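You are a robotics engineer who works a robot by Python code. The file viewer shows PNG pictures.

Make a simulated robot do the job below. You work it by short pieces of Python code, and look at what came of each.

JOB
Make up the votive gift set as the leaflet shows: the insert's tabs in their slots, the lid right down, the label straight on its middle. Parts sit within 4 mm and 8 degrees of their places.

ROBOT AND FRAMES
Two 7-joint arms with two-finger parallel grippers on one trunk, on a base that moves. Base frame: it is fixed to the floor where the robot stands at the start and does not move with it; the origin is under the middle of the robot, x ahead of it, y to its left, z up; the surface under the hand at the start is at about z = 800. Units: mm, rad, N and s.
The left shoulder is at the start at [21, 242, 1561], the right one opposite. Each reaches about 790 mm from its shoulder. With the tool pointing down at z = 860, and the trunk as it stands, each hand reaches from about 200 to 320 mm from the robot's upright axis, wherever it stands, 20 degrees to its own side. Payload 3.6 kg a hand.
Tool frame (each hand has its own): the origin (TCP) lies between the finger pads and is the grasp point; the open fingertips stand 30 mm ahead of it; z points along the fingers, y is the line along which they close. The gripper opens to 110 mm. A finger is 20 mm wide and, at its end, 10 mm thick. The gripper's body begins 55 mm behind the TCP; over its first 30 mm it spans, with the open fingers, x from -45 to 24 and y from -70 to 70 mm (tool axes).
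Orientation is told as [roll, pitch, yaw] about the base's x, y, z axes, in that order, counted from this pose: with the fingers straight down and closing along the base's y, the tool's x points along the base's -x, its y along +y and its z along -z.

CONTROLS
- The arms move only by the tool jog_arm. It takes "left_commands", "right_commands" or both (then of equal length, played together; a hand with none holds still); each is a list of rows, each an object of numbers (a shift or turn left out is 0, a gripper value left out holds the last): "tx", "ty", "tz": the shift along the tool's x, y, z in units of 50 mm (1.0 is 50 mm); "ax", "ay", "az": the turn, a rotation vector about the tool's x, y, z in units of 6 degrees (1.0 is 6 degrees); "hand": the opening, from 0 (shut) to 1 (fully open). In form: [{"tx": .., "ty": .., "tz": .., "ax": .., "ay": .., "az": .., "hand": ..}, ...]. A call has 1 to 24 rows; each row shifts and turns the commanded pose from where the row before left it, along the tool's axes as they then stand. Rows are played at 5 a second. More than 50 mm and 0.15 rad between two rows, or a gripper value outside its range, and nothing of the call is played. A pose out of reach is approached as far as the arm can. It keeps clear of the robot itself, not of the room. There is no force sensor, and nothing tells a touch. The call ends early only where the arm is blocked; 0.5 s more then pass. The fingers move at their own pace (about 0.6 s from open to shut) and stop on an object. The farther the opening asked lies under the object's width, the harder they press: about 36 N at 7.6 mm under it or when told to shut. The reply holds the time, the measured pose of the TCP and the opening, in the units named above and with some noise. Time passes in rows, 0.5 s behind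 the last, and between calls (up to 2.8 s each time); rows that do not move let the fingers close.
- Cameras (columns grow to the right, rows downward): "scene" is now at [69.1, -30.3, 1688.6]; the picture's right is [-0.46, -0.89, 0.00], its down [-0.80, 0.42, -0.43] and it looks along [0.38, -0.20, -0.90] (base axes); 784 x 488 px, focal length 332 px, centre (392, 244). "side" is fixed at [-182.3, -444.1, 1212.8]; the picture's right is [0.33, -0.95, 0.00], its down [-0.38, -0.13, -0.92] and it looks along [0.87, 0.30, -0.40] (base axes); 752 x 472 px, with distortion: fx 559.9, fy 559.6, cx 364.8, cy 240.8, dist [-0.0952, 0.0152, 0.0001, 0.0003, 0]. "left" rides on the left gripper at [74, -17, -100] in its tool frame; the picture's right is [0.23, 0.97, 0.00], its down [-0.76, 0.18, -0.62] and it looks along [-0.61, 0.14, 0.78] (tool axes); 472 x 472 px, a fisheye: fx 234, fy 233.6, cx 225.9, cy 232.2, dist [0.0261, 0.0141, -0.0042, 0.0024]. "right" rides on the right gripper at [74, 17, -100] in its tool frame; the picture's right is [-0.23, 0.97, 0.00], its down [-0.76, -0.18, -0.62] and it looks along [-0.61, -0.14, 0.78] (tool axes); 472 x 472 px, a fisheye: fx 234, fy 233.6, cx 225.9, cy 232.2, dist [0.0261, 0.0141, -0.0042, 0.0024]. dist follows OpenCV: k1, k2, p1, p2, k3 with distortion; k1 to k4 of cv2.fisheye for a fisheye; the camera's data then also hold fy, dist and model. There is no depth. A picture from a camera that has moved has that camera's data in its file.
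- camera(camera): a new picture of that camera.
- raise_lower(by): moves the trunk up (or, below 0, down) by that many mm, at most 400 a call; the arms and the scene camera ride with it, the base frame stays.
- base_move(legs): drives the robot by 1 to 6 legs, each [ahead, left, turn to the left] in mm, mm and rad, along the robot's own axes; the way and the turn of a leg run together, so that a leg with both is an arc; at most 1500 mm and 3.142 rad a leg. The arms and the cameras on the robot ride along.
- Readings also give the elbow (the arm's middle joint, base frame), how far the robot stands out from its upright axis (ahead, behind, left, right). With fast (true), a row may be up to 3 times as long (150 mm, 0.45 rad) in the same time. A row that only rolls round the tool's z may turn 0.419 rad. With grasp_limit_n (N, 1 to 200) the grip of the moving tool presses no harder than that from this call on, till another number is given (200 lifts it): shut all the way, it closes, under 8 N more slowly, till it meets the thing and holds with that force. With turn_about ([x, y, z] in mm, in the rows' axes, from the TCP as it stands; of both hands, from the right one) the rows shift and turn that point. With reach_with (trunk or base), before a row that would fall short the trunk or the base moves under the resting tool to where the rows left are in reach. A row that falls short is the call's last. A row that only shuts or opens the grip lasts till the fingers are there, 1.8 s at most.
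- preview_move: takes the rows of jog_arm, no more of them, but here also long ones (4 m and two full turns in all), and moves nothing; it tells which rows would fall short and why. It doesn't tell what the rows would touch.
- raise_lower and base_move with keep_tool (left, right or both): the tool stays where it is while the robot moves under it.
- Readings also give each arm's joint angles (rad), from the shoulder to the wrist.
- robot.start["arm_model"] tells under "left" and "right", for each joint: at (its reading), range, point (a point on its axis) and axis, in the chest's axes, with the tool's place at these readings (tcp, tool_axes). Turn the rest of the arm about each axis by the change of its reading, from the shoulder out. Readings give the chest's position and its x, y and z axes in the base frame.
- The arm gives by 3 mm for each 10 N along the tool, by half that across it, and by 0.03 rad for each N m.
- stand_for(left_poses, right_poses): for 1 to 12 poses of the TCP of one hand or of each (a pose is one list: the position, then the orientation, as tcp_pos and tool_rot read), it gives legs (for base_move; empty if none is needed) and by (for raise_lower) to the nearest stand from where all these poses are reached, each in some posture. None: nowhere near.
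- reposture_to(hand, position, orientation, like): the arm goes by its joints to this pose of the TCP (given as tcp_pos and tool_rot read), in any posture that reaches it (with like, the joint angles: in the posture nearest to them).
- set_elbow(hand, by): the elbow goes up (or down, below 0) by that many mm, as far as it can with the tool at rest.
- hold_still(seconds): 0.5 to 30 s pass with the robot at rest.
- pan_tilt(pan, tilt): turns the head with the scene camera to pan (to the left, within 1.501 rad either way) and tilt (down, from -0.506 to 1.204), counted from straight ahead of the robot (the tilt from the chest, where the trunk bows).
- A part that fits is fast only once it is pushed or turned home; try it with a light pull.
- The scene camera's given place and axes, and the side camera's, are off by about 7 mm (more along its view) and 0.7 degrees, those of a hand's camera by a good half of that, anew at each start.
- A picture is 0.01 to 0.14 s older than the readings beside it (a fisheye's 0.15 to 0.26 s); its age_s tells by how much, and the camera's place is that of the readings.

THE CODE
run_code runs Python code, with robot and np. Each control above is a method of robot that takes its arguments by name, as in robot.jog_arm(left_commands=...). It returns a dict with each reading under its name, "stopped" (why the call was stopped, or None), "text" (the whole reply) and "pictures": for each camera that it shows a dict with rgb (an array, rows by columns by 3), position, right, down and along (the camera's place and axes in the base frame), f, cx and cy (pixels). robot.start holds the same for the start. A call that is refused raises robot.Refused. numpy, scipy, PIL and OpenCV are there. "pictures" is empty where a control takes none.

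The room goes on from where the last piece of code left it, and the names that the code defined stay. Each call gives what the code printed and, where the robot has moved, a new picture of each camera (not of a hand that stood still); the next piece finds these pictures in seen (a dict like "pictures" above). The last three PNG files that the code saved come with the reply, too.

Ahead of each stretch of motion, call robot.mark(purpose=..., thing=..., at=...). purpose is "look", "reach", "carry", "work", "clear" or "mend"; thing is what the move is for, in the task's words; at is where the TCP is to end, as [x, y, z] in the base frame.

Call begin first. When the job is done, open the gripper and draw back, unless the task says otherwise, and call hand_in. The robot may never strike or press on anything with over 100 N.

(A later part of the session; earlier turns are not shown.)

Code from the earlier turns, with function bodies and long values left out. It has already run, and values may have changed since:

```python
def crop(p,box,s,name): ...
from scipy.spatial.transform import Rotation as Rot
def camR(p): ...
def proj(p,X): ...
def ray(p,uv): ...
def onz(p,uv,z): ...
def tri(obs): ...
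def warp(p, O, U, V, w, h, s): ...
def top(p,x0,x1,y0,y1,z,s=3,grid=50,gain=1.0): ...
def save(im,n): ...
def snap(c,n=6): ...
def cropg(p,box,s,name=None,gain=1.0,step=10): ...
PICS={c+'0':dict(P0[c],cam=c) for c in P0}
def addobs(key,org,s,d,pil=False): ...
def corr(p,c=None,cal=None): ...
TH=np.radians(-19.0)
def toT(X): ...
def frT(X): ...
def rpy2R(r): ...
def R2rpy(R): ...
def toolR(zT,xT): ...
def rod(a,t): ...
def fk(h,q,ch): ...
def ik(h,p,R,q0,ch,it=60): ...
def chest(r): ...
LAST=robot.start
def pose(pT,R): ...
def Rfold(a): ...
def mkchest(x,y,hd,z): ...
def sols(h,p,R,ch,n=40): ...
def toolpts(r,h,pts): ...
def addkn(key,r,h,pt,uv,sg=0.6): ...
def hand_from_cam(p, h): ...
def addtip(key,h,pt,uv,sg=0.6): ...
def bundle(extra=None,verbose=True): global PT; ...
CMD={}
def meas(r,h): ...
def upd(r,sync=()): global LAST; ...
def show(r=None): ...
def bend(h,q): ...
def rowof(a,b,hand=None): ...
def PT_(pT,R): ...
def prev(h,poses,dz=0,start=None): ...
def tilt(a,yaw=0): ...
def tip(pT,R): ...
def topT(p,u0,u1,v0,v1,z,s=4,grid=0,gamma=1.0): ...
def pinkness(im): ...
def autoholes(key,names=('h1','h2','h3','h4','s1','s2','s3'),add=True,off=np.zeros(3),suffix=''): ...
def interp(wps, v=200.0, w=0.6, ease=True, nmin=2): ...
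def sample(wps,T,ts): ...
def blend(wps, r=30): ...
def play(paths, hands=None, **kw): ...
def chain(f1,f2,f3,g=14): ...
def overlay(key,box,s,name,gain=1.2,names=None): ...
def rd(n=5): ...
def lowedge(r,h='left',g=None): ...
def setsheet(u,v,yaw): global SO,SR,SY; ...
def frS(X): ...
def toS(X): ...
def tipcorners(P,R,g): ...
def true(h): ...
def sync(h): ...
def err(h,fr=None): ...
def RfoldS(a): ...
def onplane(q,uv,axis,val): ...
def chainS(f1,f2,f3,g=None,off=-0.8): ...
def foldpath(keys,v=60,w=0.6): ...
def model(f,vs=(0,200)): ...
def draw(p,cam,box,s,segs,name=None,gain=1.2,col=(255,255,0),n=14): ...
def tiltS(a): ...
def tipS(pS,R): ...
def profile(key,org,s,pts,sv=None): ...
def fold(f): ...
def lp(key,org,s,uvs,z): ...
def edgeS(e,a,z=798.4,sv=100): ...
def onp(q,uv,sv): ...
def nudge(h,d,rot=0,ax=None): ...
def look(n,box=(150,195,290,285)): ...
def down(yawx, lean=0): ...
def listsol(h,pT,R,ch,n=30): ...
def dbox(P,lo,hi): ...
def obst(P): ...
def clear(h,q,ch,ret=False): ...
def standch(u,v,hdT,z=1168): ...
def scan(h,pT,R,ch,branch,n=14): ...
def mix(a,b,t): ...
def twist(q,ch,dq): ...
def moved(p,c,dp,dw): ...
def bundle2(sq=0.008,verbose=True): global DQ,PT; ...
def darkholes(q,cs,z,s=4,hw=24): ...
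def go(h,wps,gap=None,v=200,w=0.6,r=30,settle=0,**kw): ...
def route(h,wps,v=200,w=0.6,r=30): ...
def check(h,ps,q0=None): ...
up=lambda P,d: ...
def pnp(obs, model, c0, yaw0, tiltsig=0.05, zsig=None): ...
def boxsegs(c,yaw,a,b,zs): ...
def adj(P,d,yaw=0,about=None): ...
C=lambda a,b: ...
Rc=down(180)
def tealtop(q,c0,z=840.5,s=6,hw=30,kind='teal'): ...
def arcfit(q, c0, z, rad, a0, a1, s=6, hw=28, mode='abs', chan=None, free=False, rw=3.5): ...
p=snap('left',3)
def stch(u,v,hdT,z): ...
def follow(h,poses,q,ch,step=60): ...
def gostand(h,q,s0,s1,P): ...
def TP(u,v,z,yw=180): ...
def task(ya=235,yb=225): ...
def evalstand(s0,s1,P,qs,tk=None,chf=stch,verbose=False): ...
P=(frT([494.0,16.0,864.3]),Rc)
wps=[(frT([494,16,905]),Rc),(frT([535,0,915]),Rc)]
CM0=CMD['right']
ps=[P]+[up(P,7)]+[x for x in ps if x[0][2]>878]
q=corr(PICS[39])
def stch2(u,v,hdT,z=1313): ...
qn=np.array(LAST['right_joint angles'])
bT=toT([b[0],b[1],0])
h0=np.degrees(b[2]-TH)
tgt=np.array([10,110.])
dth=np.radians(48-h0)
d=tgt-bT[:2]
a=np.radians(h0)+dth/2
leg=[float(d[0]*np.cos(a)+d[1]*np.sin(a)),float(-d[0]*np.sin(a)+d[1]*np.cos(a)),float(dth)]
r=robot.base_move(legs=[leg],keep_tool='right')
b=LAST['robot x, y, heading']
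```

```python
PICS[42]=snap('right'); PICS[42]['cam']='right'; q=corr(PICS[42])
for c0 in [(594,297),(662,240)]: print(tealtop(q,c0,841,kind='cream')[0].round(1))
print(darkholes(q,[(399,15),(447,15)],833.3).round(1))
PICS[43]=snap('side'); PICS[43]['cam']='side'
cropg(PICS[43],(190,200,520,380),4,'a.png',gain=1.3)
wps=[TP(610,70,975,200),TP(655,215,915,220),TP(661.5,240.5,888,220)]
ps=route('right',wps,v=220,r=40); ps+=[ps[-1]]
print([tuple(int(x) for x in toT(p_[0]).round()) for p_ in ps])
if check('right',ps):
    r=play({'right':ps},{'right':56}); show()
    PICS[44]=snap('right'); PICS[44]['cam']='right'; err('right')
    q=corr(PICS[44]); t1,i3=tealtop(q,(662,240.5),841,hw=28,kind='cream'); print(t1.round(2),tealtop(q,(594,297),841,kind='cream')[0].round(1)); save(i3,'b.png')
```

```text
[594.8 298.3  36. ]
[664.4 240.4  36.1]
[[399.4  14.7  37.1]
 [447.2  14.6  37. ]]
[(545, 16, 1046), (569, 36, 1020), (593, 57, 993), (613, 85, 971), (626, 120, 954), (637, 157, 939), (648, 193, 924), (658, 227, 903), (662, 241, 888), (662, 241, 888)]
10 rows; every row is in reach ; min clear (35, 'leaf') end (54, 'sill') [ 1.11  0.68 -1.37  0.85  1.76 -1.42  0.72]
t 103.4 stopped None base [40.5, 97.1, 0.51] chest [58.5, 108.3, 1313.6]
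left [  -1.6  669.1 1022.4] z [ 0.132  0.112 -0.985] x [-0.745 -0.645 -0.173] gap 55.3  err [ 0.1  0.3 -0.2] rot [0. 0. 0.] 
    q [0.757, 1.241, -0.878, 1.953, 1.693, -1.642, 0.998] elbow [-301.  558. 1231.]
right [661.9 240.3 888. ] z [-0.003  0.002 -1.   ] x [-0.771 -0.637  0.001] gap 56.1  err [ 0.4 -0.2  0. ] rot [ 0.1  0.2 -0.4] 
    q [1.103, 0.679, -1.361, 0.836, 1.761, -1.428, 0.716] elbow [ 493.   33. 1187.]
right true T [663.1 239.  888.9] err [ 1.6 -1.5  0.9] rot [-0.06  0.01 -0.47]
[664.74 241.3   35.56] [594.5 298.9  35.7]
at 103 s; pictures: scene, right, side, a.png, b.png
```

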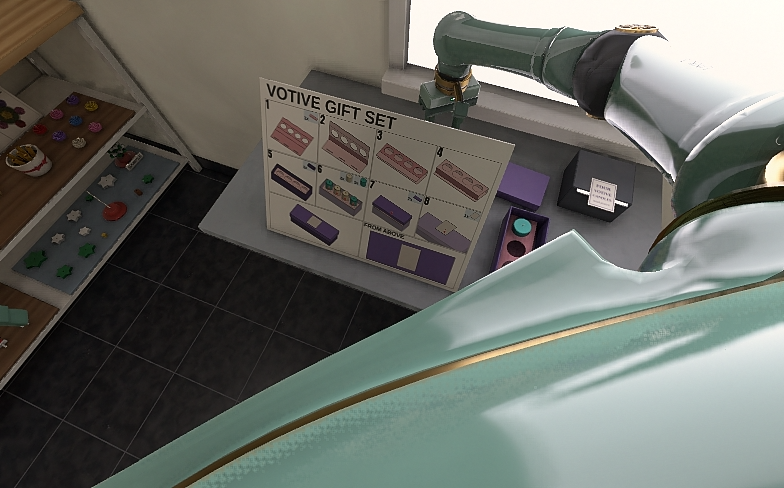

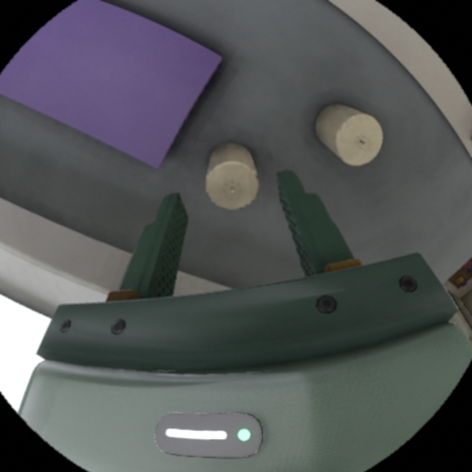

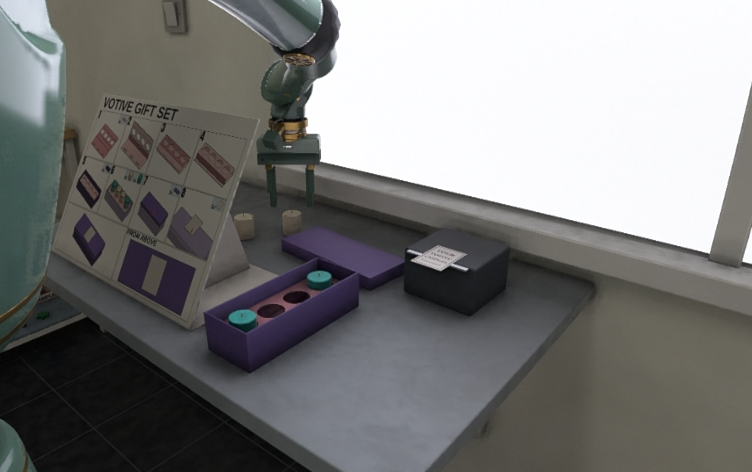

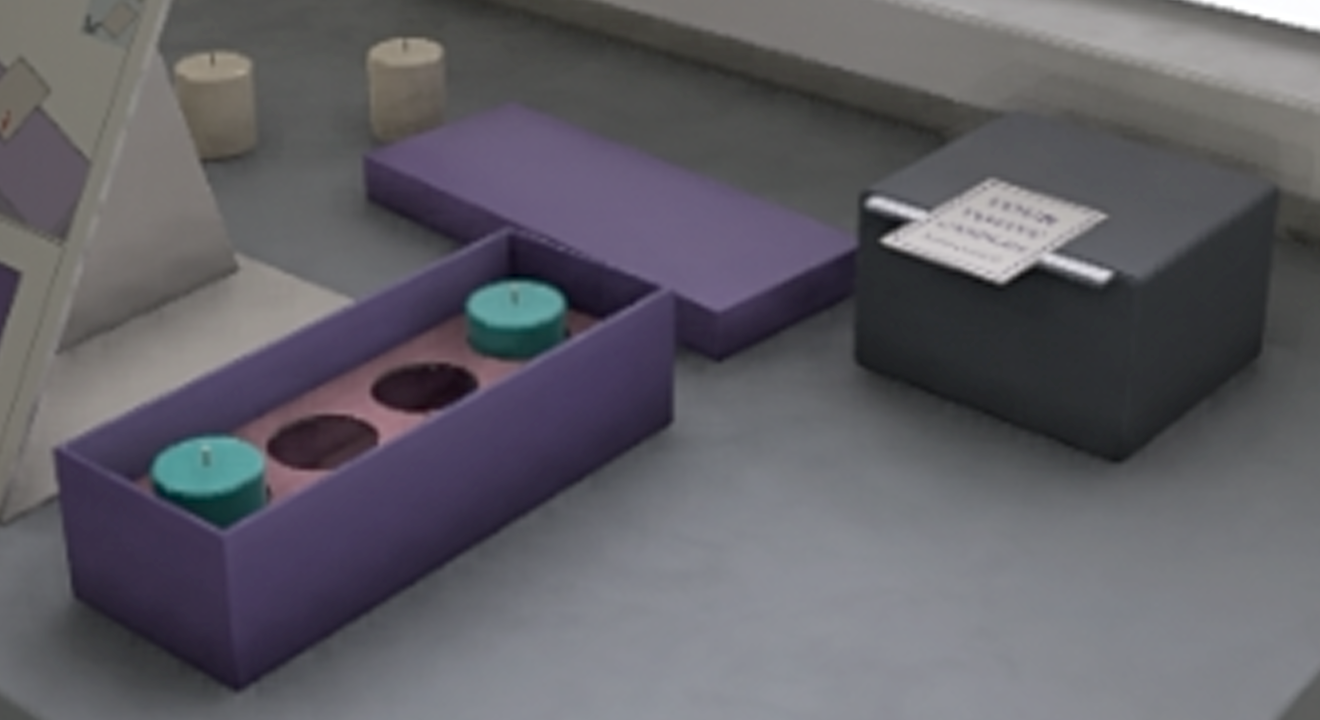

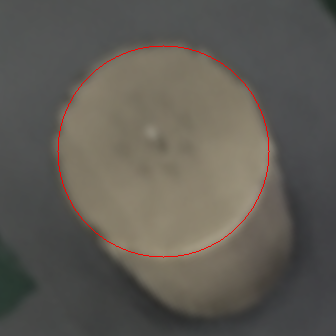

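```python
Pg=TP(662.9,242.4,860.2,220)
ps=route('right',[Pg],v=80)
r=play({'right':ps},{'right':[56,50,44][:len(ps)]})
r=play({'right':[Pg]},{'right':0},grasp_limit_n=12); show()
PICS[45]=snap('right',3); PICS[45]['cam']='right'; err('right')
q=corr(PICS[45]); Pt,Rt=hand_from_cam(PICS[45],'right'); t1,i3=tealtop(q,(664,241.5),Pt[2]-19.5,hw=28,kind='cream'); print(t1.round(2),(Rt.T@(frT([t1[0],t1[1],Pt[2]])-Pt)).round(2)); save(i3,'a.png')
```

```text
t 105.7 stopped None base [40.5, 97.1, 0.51] chest [58.5, 108.4, 1313.6]
left [  -1.7  669.2 1022.4] z [ 0.132  0.112 -0.985] x [-0.745 -0.645 -0.173] gap 55.3  err [ 0.1  0.3 -0.2] rot [0. 0. 0.] 
    q [0.757, 1.241, -0.878, 1.953, 1.693, -1.641, 0.997] elbow [-301.  558. 1231.]
right [663.8 242.5 860.6] z [ 0.     0.001 -1.   ] x [-0.766 -0.642 -0.001] gap 34.7  err [0.9 0.1 0.4] rot [ 0.1 -0.  -0. ] 
    q [1.072, 0.597, -1.346, 0.684, 1.737, -1.363, 0.613] elbow [ 483.   50. 1173.]
right true T [662.7 241.9 861. ] err [-0.2 -0.5  0.8] rot [-0.13 -0.   -0.15]
[663.56 242.44  35.75] [-1.04 -0.11 -0.  ]
at 106 s; pictures: scene, right, side, a.png
```

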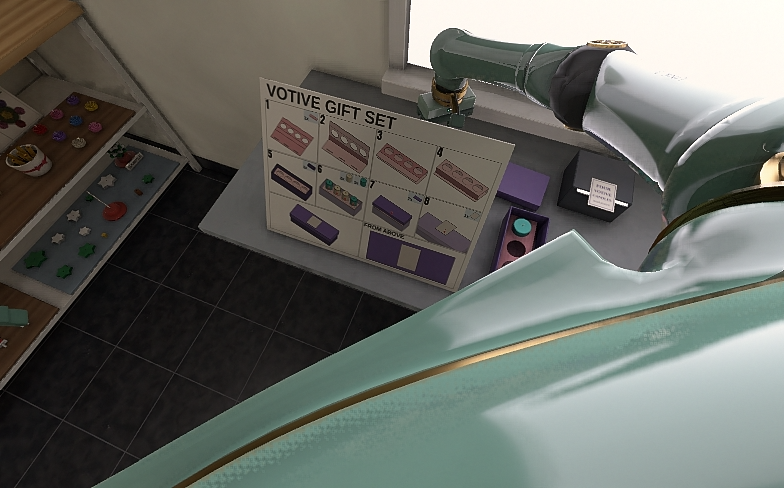

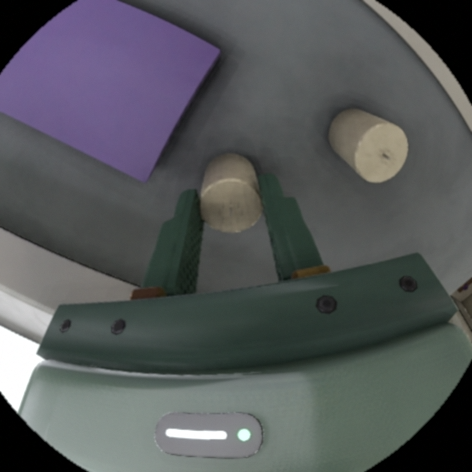

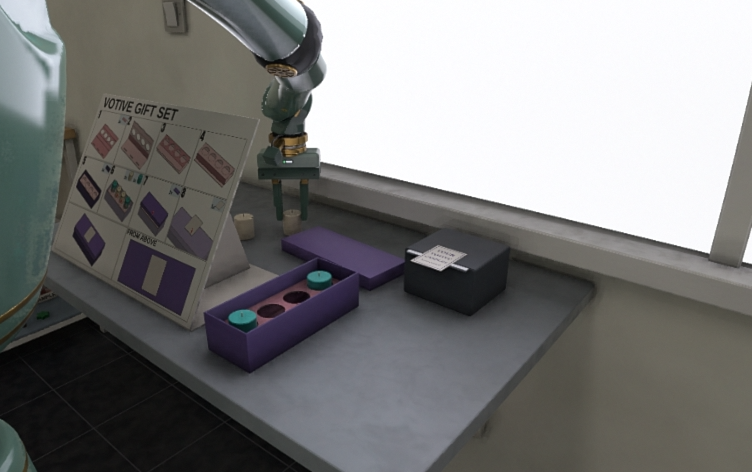

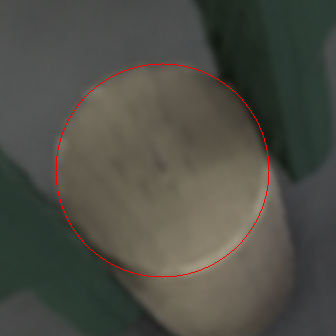

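```python
wps=[TP(660,238,912,220),TP(610,75,932,202),TP(550,12,935,180),TP(446.5,15,933),TP(446.3,15.2,900)]
ps=route('right',wps,v=190,r=28); ps+=[ps[-1]]
print([tuple(int(x) for x in toT(p_[0]).round()) for p_ in ps])
if check('right',ps):
    robot.mark(purpose='carry',thing='cream candle',at=[float(x) for x in frT([446.3,15.2,865])])
    r=play({'right':ps}); show()
    PICS[46]=snap('right'); PICS[46]['cam']='right'; err('right')
    q=corr(PICS[46]); Pt,Rt=hand_from_cam(PICS[46],'right'); zt=Pt[2]
    h1,i1=arcfit(q,(447.3,15),833.3,18.55,95,235,chan=(1,1,1),rw=2.5)
    b1,i2=arcfit(q,(447.3,15),zt-60.6,17.35,110,260,chan=(-1,-1,-1),rw=2.5)
    t1,i3=tealtop(q,(447.3,15),zt-19.5,hw=28,kind='cream')
    print(h1,b1,t1.round(2)); print(darkholes(q,[(399,15)],833.3).round(2), tealtop(q,(351,15),845.6)[0].round(2))
    save(np.hstack([i1,i2,i3]),'a.png'); save(topT(q,320,540,-45,75,833.3,s=4,grid=10),'b.png')
```

```text
[(662, 241, 879), (656, 226, 911), (646, 191, 918), (635, 156, 922), (624, 120, 926), (612, 85, 931), (593, 58, 933), (575, 38, 934), (551, 19, 935), (515, 13, 934), (477, 14, 934), (447, 15, 919), (446, 15, 900), (446, 15, 900)]
14 rows; every row is in reach ; min clear (20, 'leaf') end (20, 'leaf') [ 0.75  1.51 -1.57  2.2   1.21 -1.1   2.06]
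t 109.2 stopped None base [40.5, 97.1, 0.51] chest [58.4, 108.2, 1313.6]
left [  -1.7  669.1 1022.4] z [ 0.132  0.112 -0.985] x [-0.745 -0.645 -0.173] gap 55.3  err [ 0.   0.2 -0.2] rot [0. 0. 0.] 
    q [0.756, 1.241, -0.878, 1.953, 1.693, -1.641, 0.997] elbow [-301.  558. 1231.]
right [445.9  12.8 900.4] z [-0.003  0.001 -1.   ] x [-1.     0.002  0.003] gap 34.7  err [-0.4 -2.4  0.4] rot [ 0.1  0.2 -0.1] 
    q [0.686, 1.515, -1.504, 2.203, 1.215, -1.096, 2.049] elbow [ 465. -210. 1274.]
right true T [446.5  11.7 901.9] err [ 0.2 -3.5  1.9] rot [-0.16  0.09 -0.21]
[447.03  14.63  37.1 ] [447.64  11.22  34.7 ] [447.92  11.21  34.88]
[[399.2   14.27  37.54]] [351.17  14.4   35.33]
at 109 s; pictures: scene, right, side, a.png, b.png
```

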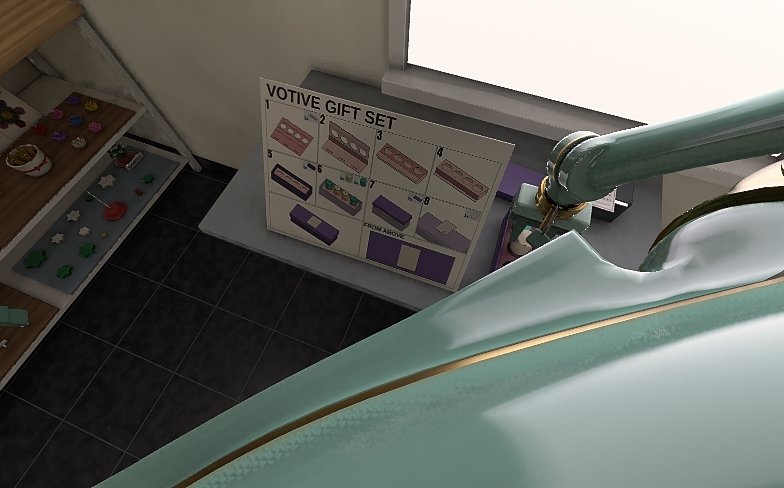

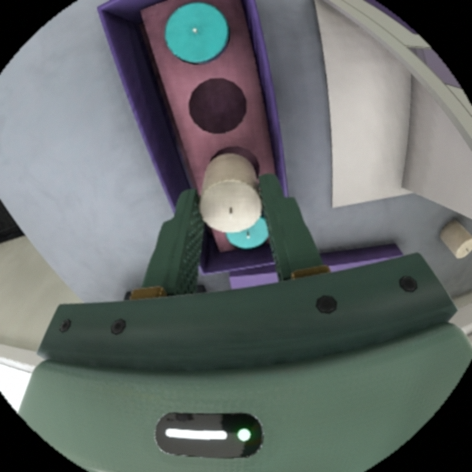

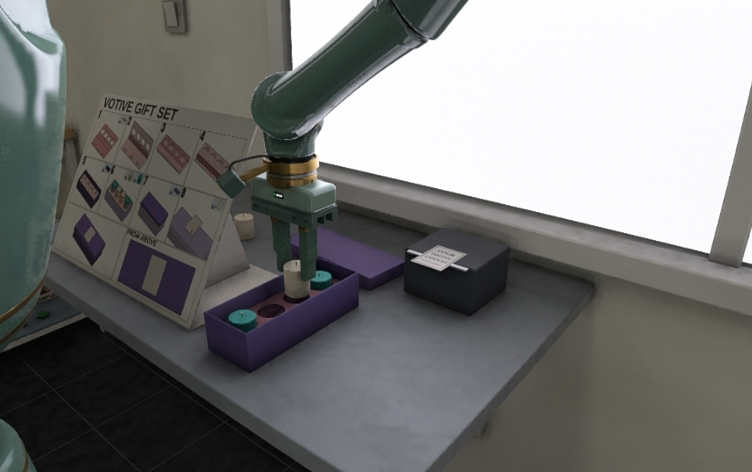

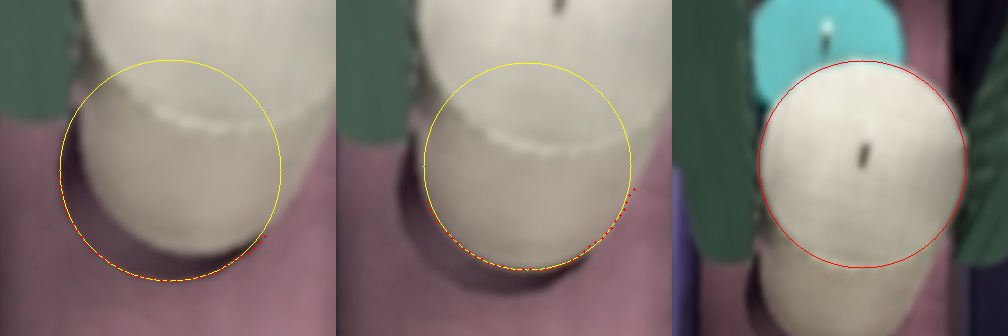

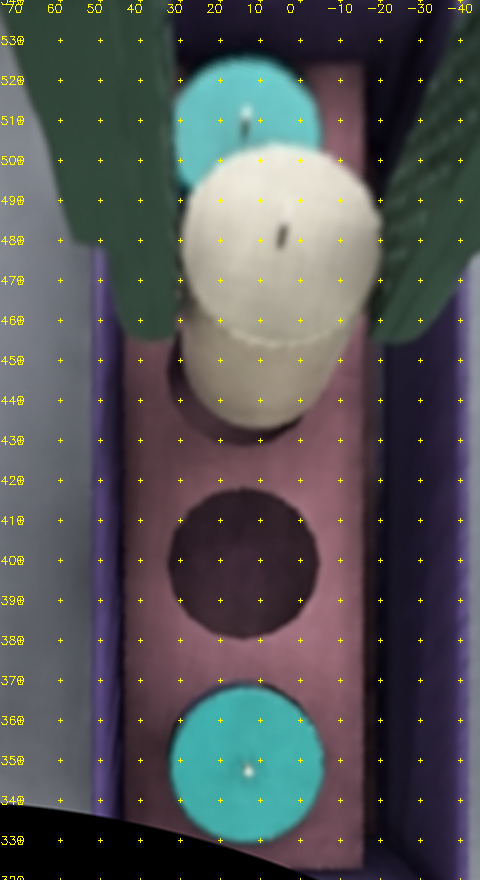

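```python
def meas_hole(k,c0,dia=34.7):
    PICS[k]=snap('right'); PICS[k]['cam']='right'
    q=corr(PICS[k]); Pt,Rt=hand_from_cam(PICS[k],'right'); zt=Pt[2]
    h1,i1=arcfit(q,c0,833.3,18.55,95,235,chan=(1,1,1),rw=1.8)
    b1,i2=arcfit(q,c0,zt-60.6,dia/2,110,260,chan=(-1,-1,-1),rw=2.5)
    t1,i3=tealtop(q,c0,zt-19.5,hw=28,kind='cream')
    print('tcp',toT(Pt).round(1),'hole',h1,'bottom',b1,'top',t1.round(2)); save(np.hstack([i1,i2,i3]),'a.png'); return q
P=TP(445.9,17.9,896.5)
r=play({'right':[P,P]}); show()
q=meas_hole(47,(447.2,14.5)); print(darkholes(q,[(399,15)],833.3).round(2))
```

```text
t 109.7 stopped None base [40.5, 97.1, 0.512] chest [58.5, 108.3, 1313.6]
left [  -1.7  669.1 1022.3] z [ 0.132  0.112 -0.985] x [-0.745 -0.645 -0.173] gap 55.3  err [ 0.   0.2 -0.3] rot [0. 0. 0.] 
    q [0.756, 1.241, -0.878, 1.953, 1.693, -1.641, 0.997] elbow [-301.  558. 1231.]
right [447.3  17.7 896.9] z [-0.003  0.001 -1.   ] x [-1.     0.002  0.003] gap 34.7  err [ 1.4 -0.2  0.4] rot [ 0.1  0.2 -0.1] 
    q [0.684, 1.497, -1.503, 2.192, 1.213, -1.101, 2.054] elbow [ 465. -205. 1273.]
tcp [446.3  16.3 897.2] hole [445.07  17.91  37.1 ] bottom [447.3   15.83  34.7 ] top [447.74  15.89  34.73]
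[[397.87  17.9   36.74]]
at 110 s; pictures: scene, right, side, a.png
```

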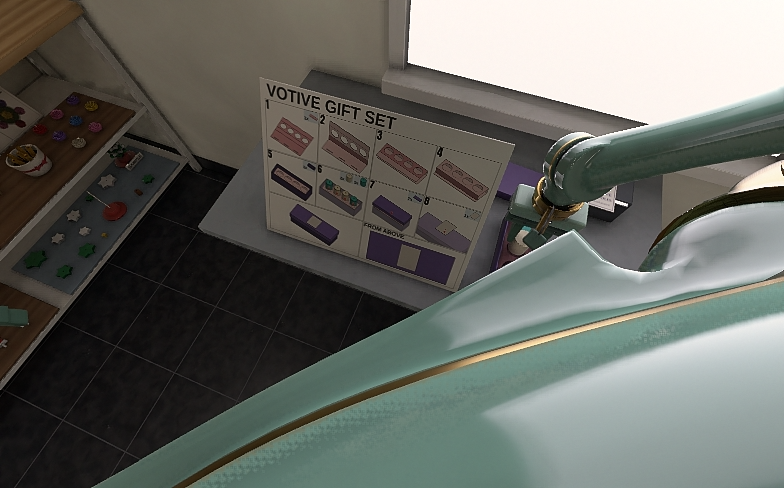

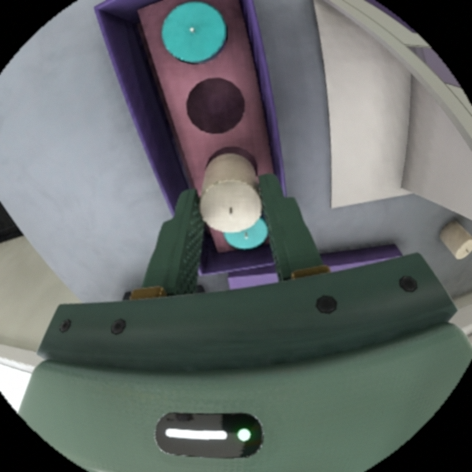

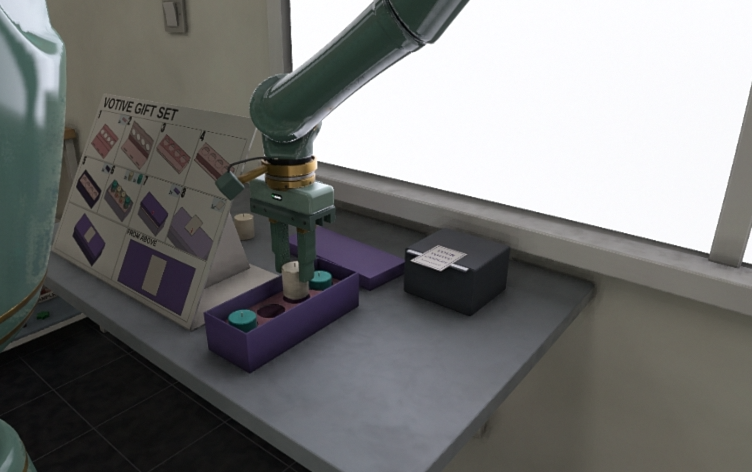

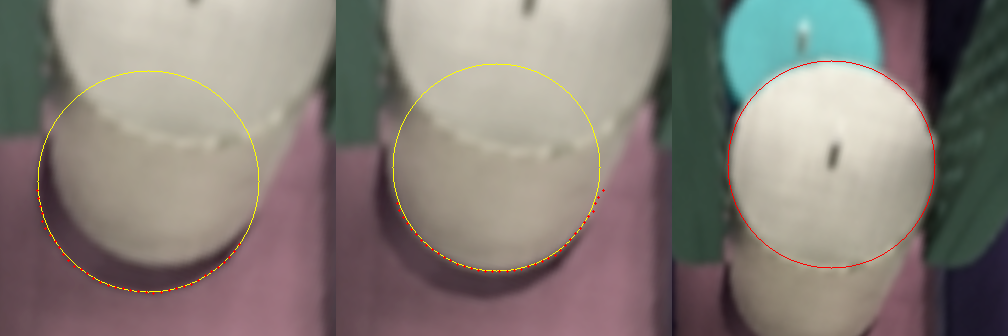

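```python
r=robot.hold_still(seconds=0.5); upd(r); show()
q=meas_hole(48,(447.2,14.5)); print(darkholes(q,[(399,15)],833.3).round(2))
```

```text
t 110.2 stopped None base [40.5, 97.1, 0.51] chest [58.4, 108.3, 1313.6]
left [  -1.7  669.1 1022.4] z [ 0.132  0.112 -0.985] x [-0.745 -0.645 -0.173] gap 55.3  err [ 0.   0.2 -0.2] rot [0. 0. 0.] 
    q [0.757, 1.241, -0.878, 1.953, 1.693, -1.641, 0.997] elbow [-301.  558. 1231.]
right [447.3  17.4 897.1] z [-0.003  0.001 -1.   ] x [-1.     0.002  0.003] gap 34.7  err [ 1.4 -0.5  0.6] rot [ 0.1  0.2 -0.1] 
    q [0.684, 1.499, -1.503, 2.192, 1.213, -1.101, 2.054] elbow [ 467. -208. 1273.]
tcp [446.4  16.1 897.2] hole [446.44  15.54  37.1 ] bottom [447.42  15.52  34.7 ] top [447.8   15.67  34.83]
[[398.84  15.37  37.21]]
at 110 s; pictures: scene, side, a.png
```

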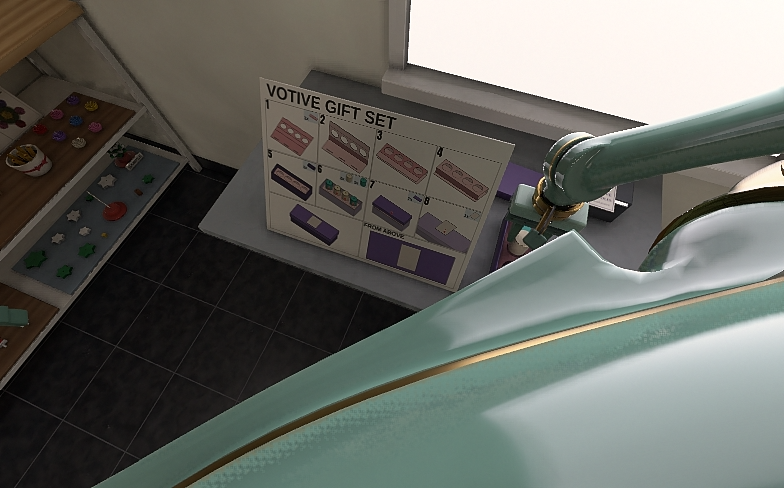

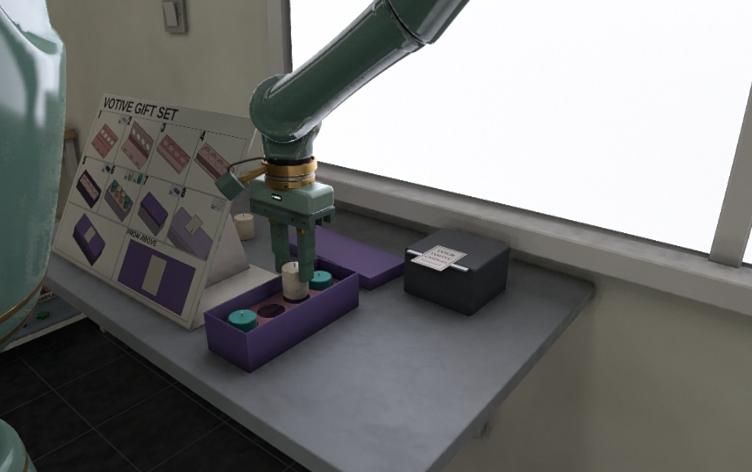

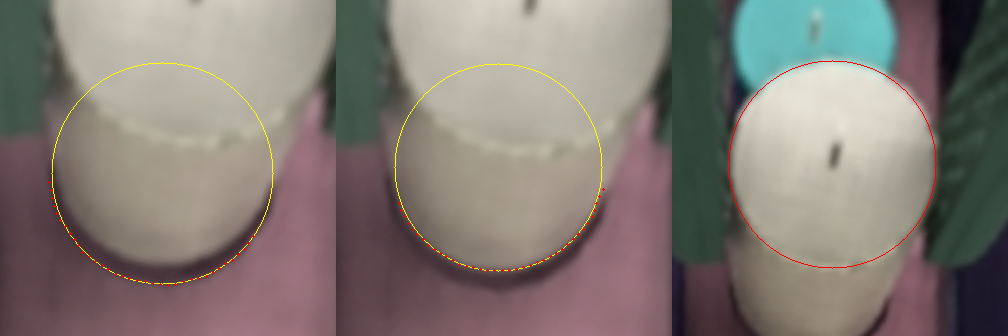

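```python
ps=[TP(445.4,17.9,892),TP(445.4,17.9,884),TP(445.5,17.8,872),TP(445.6,17.7,864.0)]
r=play({'right':ps}); show(); err('right')
PICS[49]=snap('right',3); PICS[49]['cam']='right'
q=corr(PICS[49]); Pt,Rt=hand_from_cam(PICS[49],'right'); t1,i3=tealtop(q,(447,15),Pt[2]-19.5,hw=28,kind='cream'); print(t1.round(2),(t1[:2]-toT(Pt)[:2]).round(2))
cropg(snap('side',3),(190,200,400,380),5,'a.png',gain=1.3);
```

```text
t 111.5 stopped None base [40.5, 97.1, 0.51] chest [59.6, 108.6, 1311.6]
left [  -1.7  669.3 1022.6] z [ 0.132  0.112 -0.985] x [-0.745 -0.645 -0.173] gap 55.3  err [0.1 0.4 0. ] rot [0. 0. 0.] 
    q [0.761, 1.244, -0.876, 1.958, 1.698, -1.648, 1.002] elbow [-303.  559. 1230.]
right [446.6  17.9 865.4] z [-0.003  0.001 -1.   ] x [-1.     0.002  0.003] gap 34.7  err [1.  0.2 1.4] rot [ 0.1  0.2 -0.1] 
    q [0.764, 1.429, -1.651, 2.11, 1.138, -1.033, 2.072] elbow [ 472. -193. 1253.]
right true T [445.4  17.2 865.9] err [-0.2 -0.5  1.9] rot [-0.11  0.16 -0.32]
[446.71  16.89  34.99] [ 1.33 -0.34]
at 111 s; pictures: scene, right, side, a.png
```

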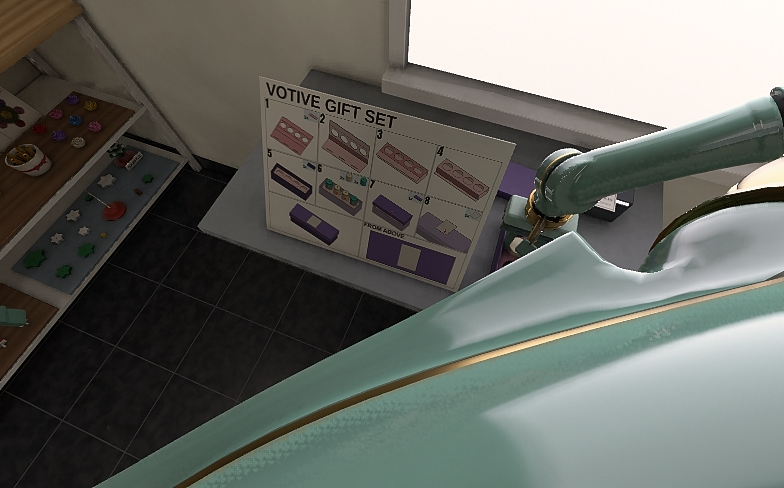

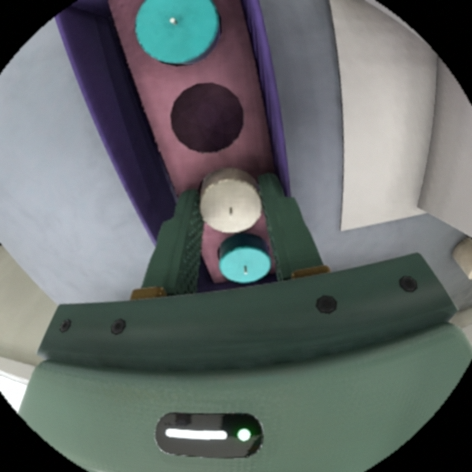

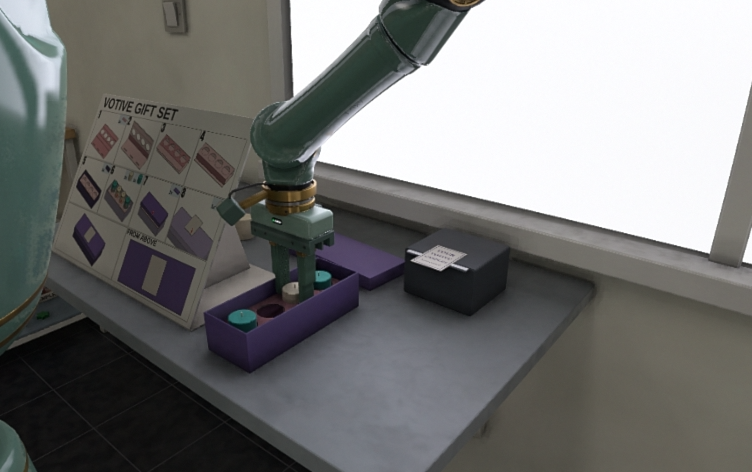

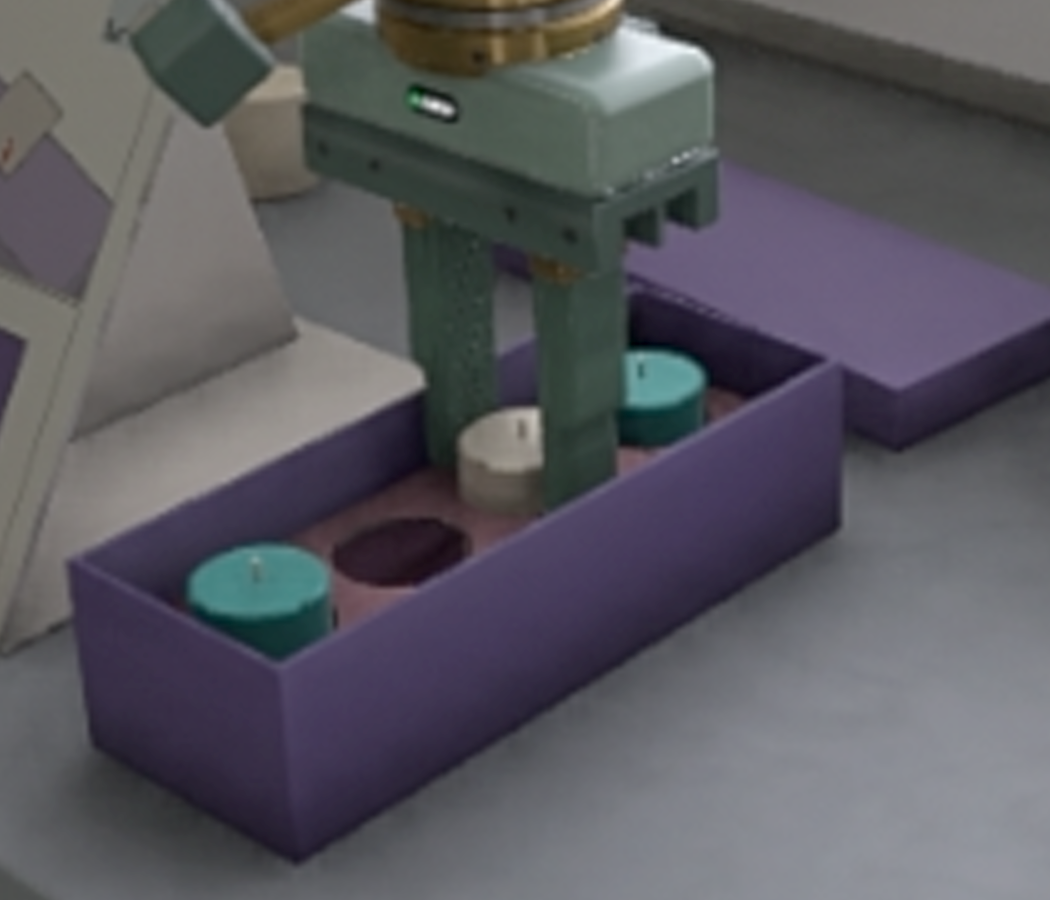

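```python
P=TP(445.6,17.2,864.1)
wps=[TP(446,16,915),TP(555,8,918,188),TP(612,85,918,218),TP(604,270,908,235),TP(593.3,298.2,900,235),TP(593.3,298.2,888,235)]
CM0=CMD['right']; CMD['right']=P
ps=route('right',wps,v=200,r=22); CMD['right']=CM0
ps=[P]+[up(P,7)]+[x for x in ps if x[0][2]>878]; ps+=[ps[-1]]*2
print([tuple(int(x) for x in toT(p_[0]).round()) for p_ in ps])
gs=[40.5]*4+[56]*(len(ps)-4)
if check('right',ps):
    robot.mark(purpose='clear',thing='cream candle',at=[float(x) for x in frT([446,16,915])])
    r=play({'right':ps[:1]},{'right':gs[:1]}); print(r['right_finger_gap'])
    robot.mark(purpose='reach',thing='second cream candle',at=[float(x) for x in frT([593.3,298.2,860.3])])
    r=play({'right':ps[1:]},{'right':gs[1:]}); show()
    PICS[50]=snap('right'); PICS[50]['cam']='right'; err('right')
    q=corr(PICS[50]); t1,i3=tealtop(q,(594,298),841,hw=28,kind='cream'); print(t1.round(2)); save(i3,'a.png')
```

```text
[(446, 17, 864), (446, 17, 871), (446, 17, 883), (461, 15, 915), (499, 12, 916), (537, 10, 918), (564, 21, 918), (577, 38, 918), (590, 55, 918), (602, 72, 918), (611, 100, 917), (610, 138, 915), (608, 177, 913), (606, 215, 911), (605, 253, 909), (597, 290, 902), (593, 298, 888), (593, 298, 888), (593, 298, 888)]
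19 rows; every row is in reach ; min clear (18, 'leaf') end (51, 'leaf') [ 1.13  0.62 -1.45  1.05  1.72 -1.45  0.74]
40.2
t 115.7 stopped None base [40.5, 97.1, 0.512] chest [58.1, 108.2, 1313.4]
left [  -1.8  669.3 1022.3] z [ 0.132  0.112 -0.985] x [-0.745 -0.645 -0.173] gap 55.3  err [-0.   0.4 -0.3] rot [0. 0. 0.] 
    q [0.757, 1.241, -0.878, 1.953, 1.693, -1.642, 0.998] elbow [-302.  557. 1229.]
right [592.4 299.1 887.5] z [ 0.002 -0.002 -1.   ] x [-0.577 -0.817  0.   ] gap 56.6  err [-0.9  0.9 -0.5] rot [-0.1 -0.1 -0.2] 
    q [1.112, 0.616, -1.41, 1.031, 1.698, -1.464, 0.744] elbow [ 489.   50. 1183.]
right true T [593.1 297.1 889. ] err [-0.2 -1.1  1. ] rot [-0.15 -0.07 -0.45]
[593.21 296.78  35.45]
at 116 s; pictures: scene, right, side, a.png
```

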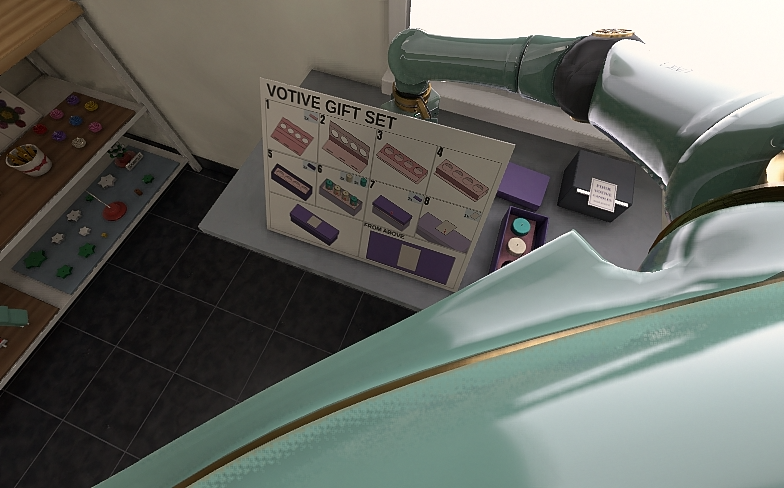

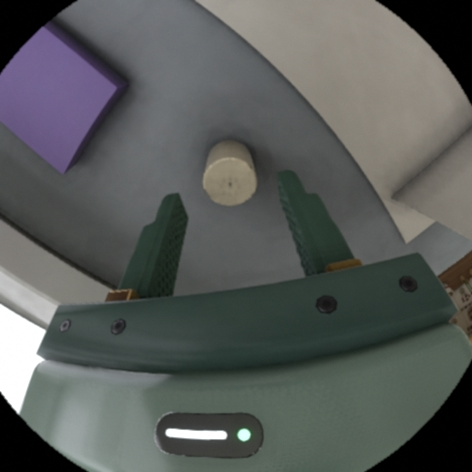

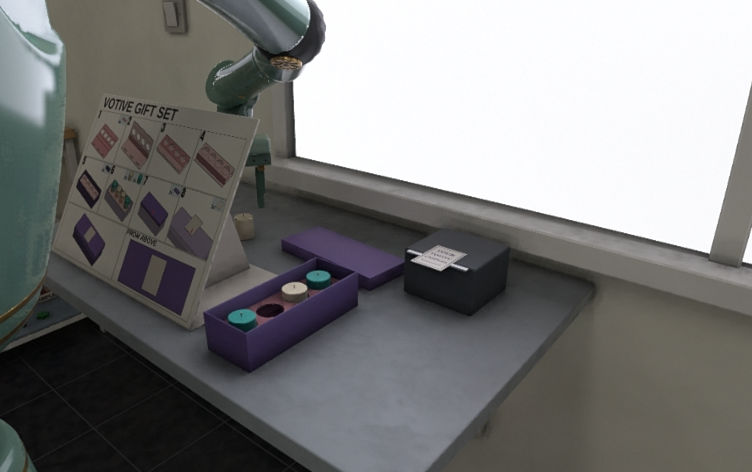

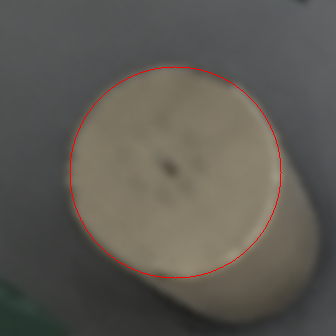

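```python
Pg=TP(593.2,298.0,860.2,235)
ps=route('right',[Pg],v=80)
if check('right',ps):
    r=play({'right':ps},{'right':[56,50,44][:len(ps)]})
    r=play({'right':[Pg]},{'right':0},grasp_limit_n=12); show()
    if 33.5<r['right_finger_gap']<35.6:
        wps=[TP(597,292,905,235),TP(612,85,928,215),TP(552,8,935,182),TP(398.5,16,932),TP(398.2,17,898.5)]
        ps=route('right',wps,v=190,r=26); ps+=[ps[-1]]*2
        print([tuple(int(x) for x in toT(p_[0]).round()) for p_ in ps])
        if check('right',ps):
            robot.mark(purpose='carry',thing='second cream candle',at=[float(x) for x in frT([398.2,16,865])])
            r=play({'right':ps}); show()
            q=meas_hole(51,(399,15),r['right_finger_gap']); print(tealtop(q,(351,15),845.6)[0].round(2))
```

```text
3 rows; every row is in reach ; min clear (32, 'leaf') end (32, 'leaf') [ 1.07  0.56 -1.41  0.92  1.67 -1.39  0.66]
t 118.1 stopped None base [40.5, 97.1, 0.51] chest [58.1, 108.2, 1313.3]
left [  -1.7  669.3 1022.3] z [ 0.132  0.112 -0.985] x [-0.745 -0.645 -0.173] gap 55.3  err [ 0.1  0.4 -0.3] rot [0. 0. 0.] 
    q [0.757, 1.241, -0.878, 1.953, 1.693, -1.642, 0.998] elbow [-302.  557. 1229.]
right [595.1 298.7 859.3] z [ 0.001 -0.003 -1.   ] x [-0.578 -0.816  0.002] gap 34.1  err [ 1.9  0.7 -0.9] rot [-0.2 -0.1 -0.3] 
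    q [1.07, 0.553, -1.401, 0.908, 1.667, -1.401, 0.663] elbow [ 476.   64. 1169.]
[(595, 296, 878), (598, 276, 906), (601, 240, 911), (603, 203, 915), (606, 167, 919), (609, 130, 923), (609, 94, 927), (600, 70, 929), (588, 54, 931), (576, 39, 932), (563, 23, 934), (537, 10, 935), (501, 11, 934), (464, 13, 933), (427, 15, 933), (398, 16, 917), (398, 17, 898), (398, 17, 898), (398, 17, 898)]
19 rows; every row is in reach ; min clear (18, 'leaf') end (18, 'leaf') [ 0.71  1.47 -1.62  2.32  1.06 -1.16  2.27]
t 122.1 stopped None base [40.5, 97.1, 0.51] chest [58.0, 108.0, 1313.0]
left [  -1.8  669.1 1022.4] z [ 0.132  0.112 -0.985] x [-0.745 -0.645 -0.173] gap 55.3  err [-0.1  0.2 -0.2] rot [0. 0. 0.] 
    q [0.757, 1.241, -0.878, 1.955, 1.695, -1.642, 0.998] elbow [-302.  557. 1229.]
right [398.2  17.6 898.1] z [ 0.001 -0.002 -1.   ] x [-1.    -0.003 -0.001] gap 34.1  err [-0.   0.6 -0.4] rot [-0.1 -0.1  0.1] 
    q [0.681, 1.475, -1.588, 2.327, 1.065, -1.173, 2.272] elbow [ 466. -205. 1265.]
tcp [397.3  16.2 900.1] hole [399.01  15.5   37.1 ] bottom [397.54  15.8   34.1 ] top [397.98  15.62  34.59]
[351.08  16.08  34.98]
at 122 s; pictures: scene, right, side, a.png
```

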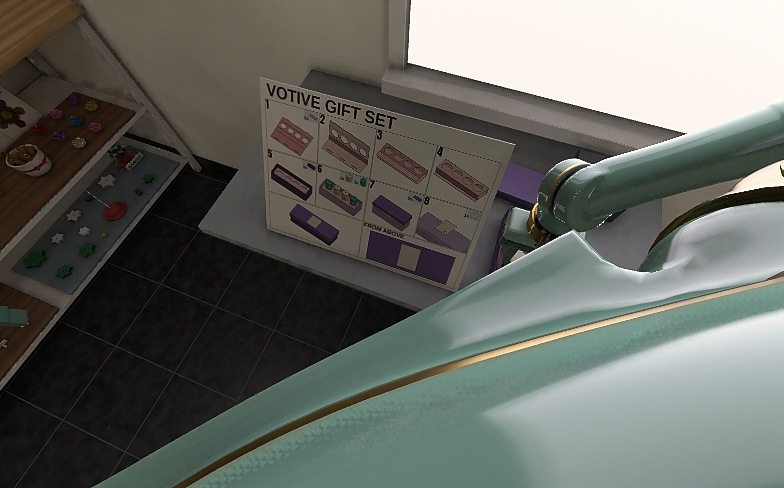

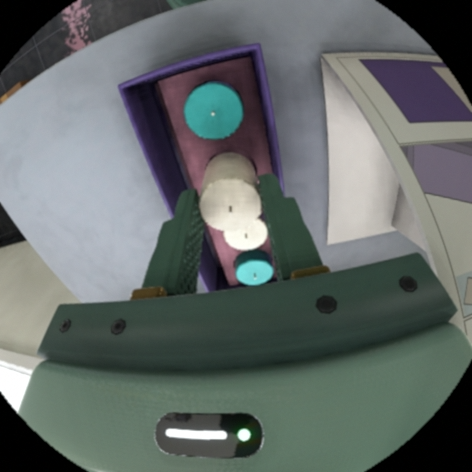

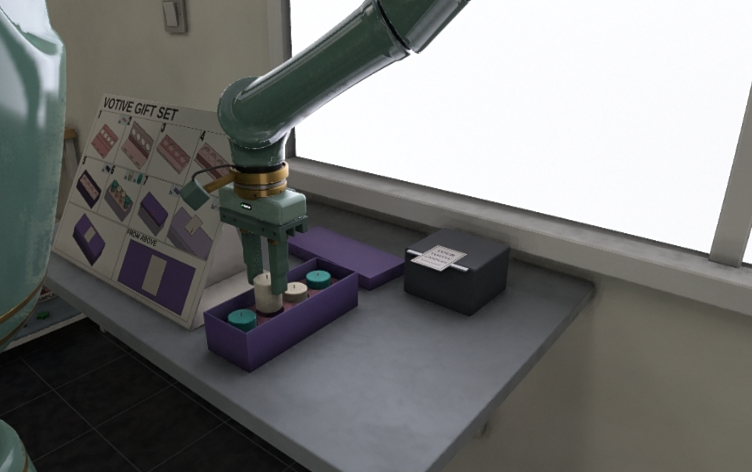

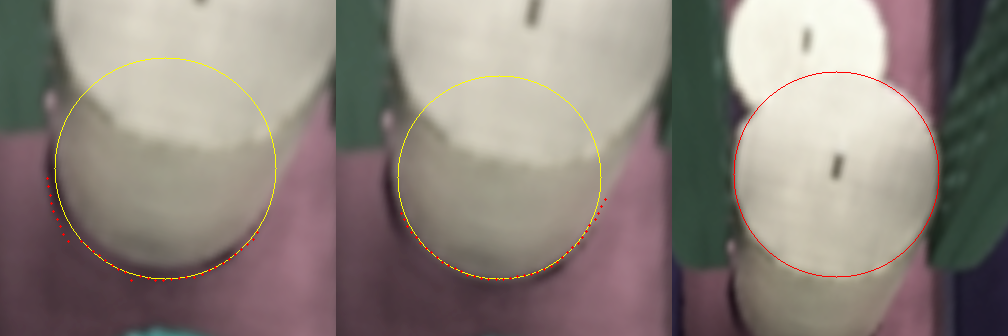

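```python
ps=[TP(399.6,17.6,896.5),TP(399.6,17.6,893),TP(399.5,17.6,885),TP(399.4,17.5,872),TP(399.3,17.4,863.6)]
r=play({'right':ps}); show(); err('right')
PICS[52]=snap('right',3); PICS[52]['cam']='right'
q=corr(PICS[52]); Pt,Rt=hand_from_cam(PICS[52],'right'); t1,i3=tealtop(q,(399,15),Pt[2]-19.5,hw=28,kind='cream'); print(t1.round(2),(t1[:2]-toT(Pt)[:2]).round(2))
cropg(snap('side',3),(190,200,400,380),5,'a.png',gain=1.3);
```

```text
t 123.4 stopped None base [40.5, 97.1, 0.51] chest [58.1, 108.0, 1313.0]
left [  -1.7  669.1 1022.4] z [ 0.132  0.112 -0.985] x [-0.745 -0.645 -0.173] gap 55.3  err [ 0.   0.2 -0.2] rot [0. 0. 0.] 
    q [0.757, 1.241, -0.878, 1.955, 1.695, -1.642, 0.998] elbow [-302.  557. 1229.]
right [398.   17.7 865.1] z [ 0.001 -0.002 -1.   ] x [-1.    -0.005 -0.001] gap 34.1  err [-1.3  0.3  1.5] rot [-0.1 -0.1  0.3] 
    q [0.634, 1.396, -1.606, 2.222, 0.988, -1.11, 2.272] elbow [ 465. -189. 1241.]
right true T [399.8  16.3 865.5] err [ 0.5 -1.1  1.9] rot [-0.21 -0.01 -0.03]
[400.51  15.87  34.95] [ 0.7  -0.45]
at 123 s; pictures: scene, right, side, a.png
```

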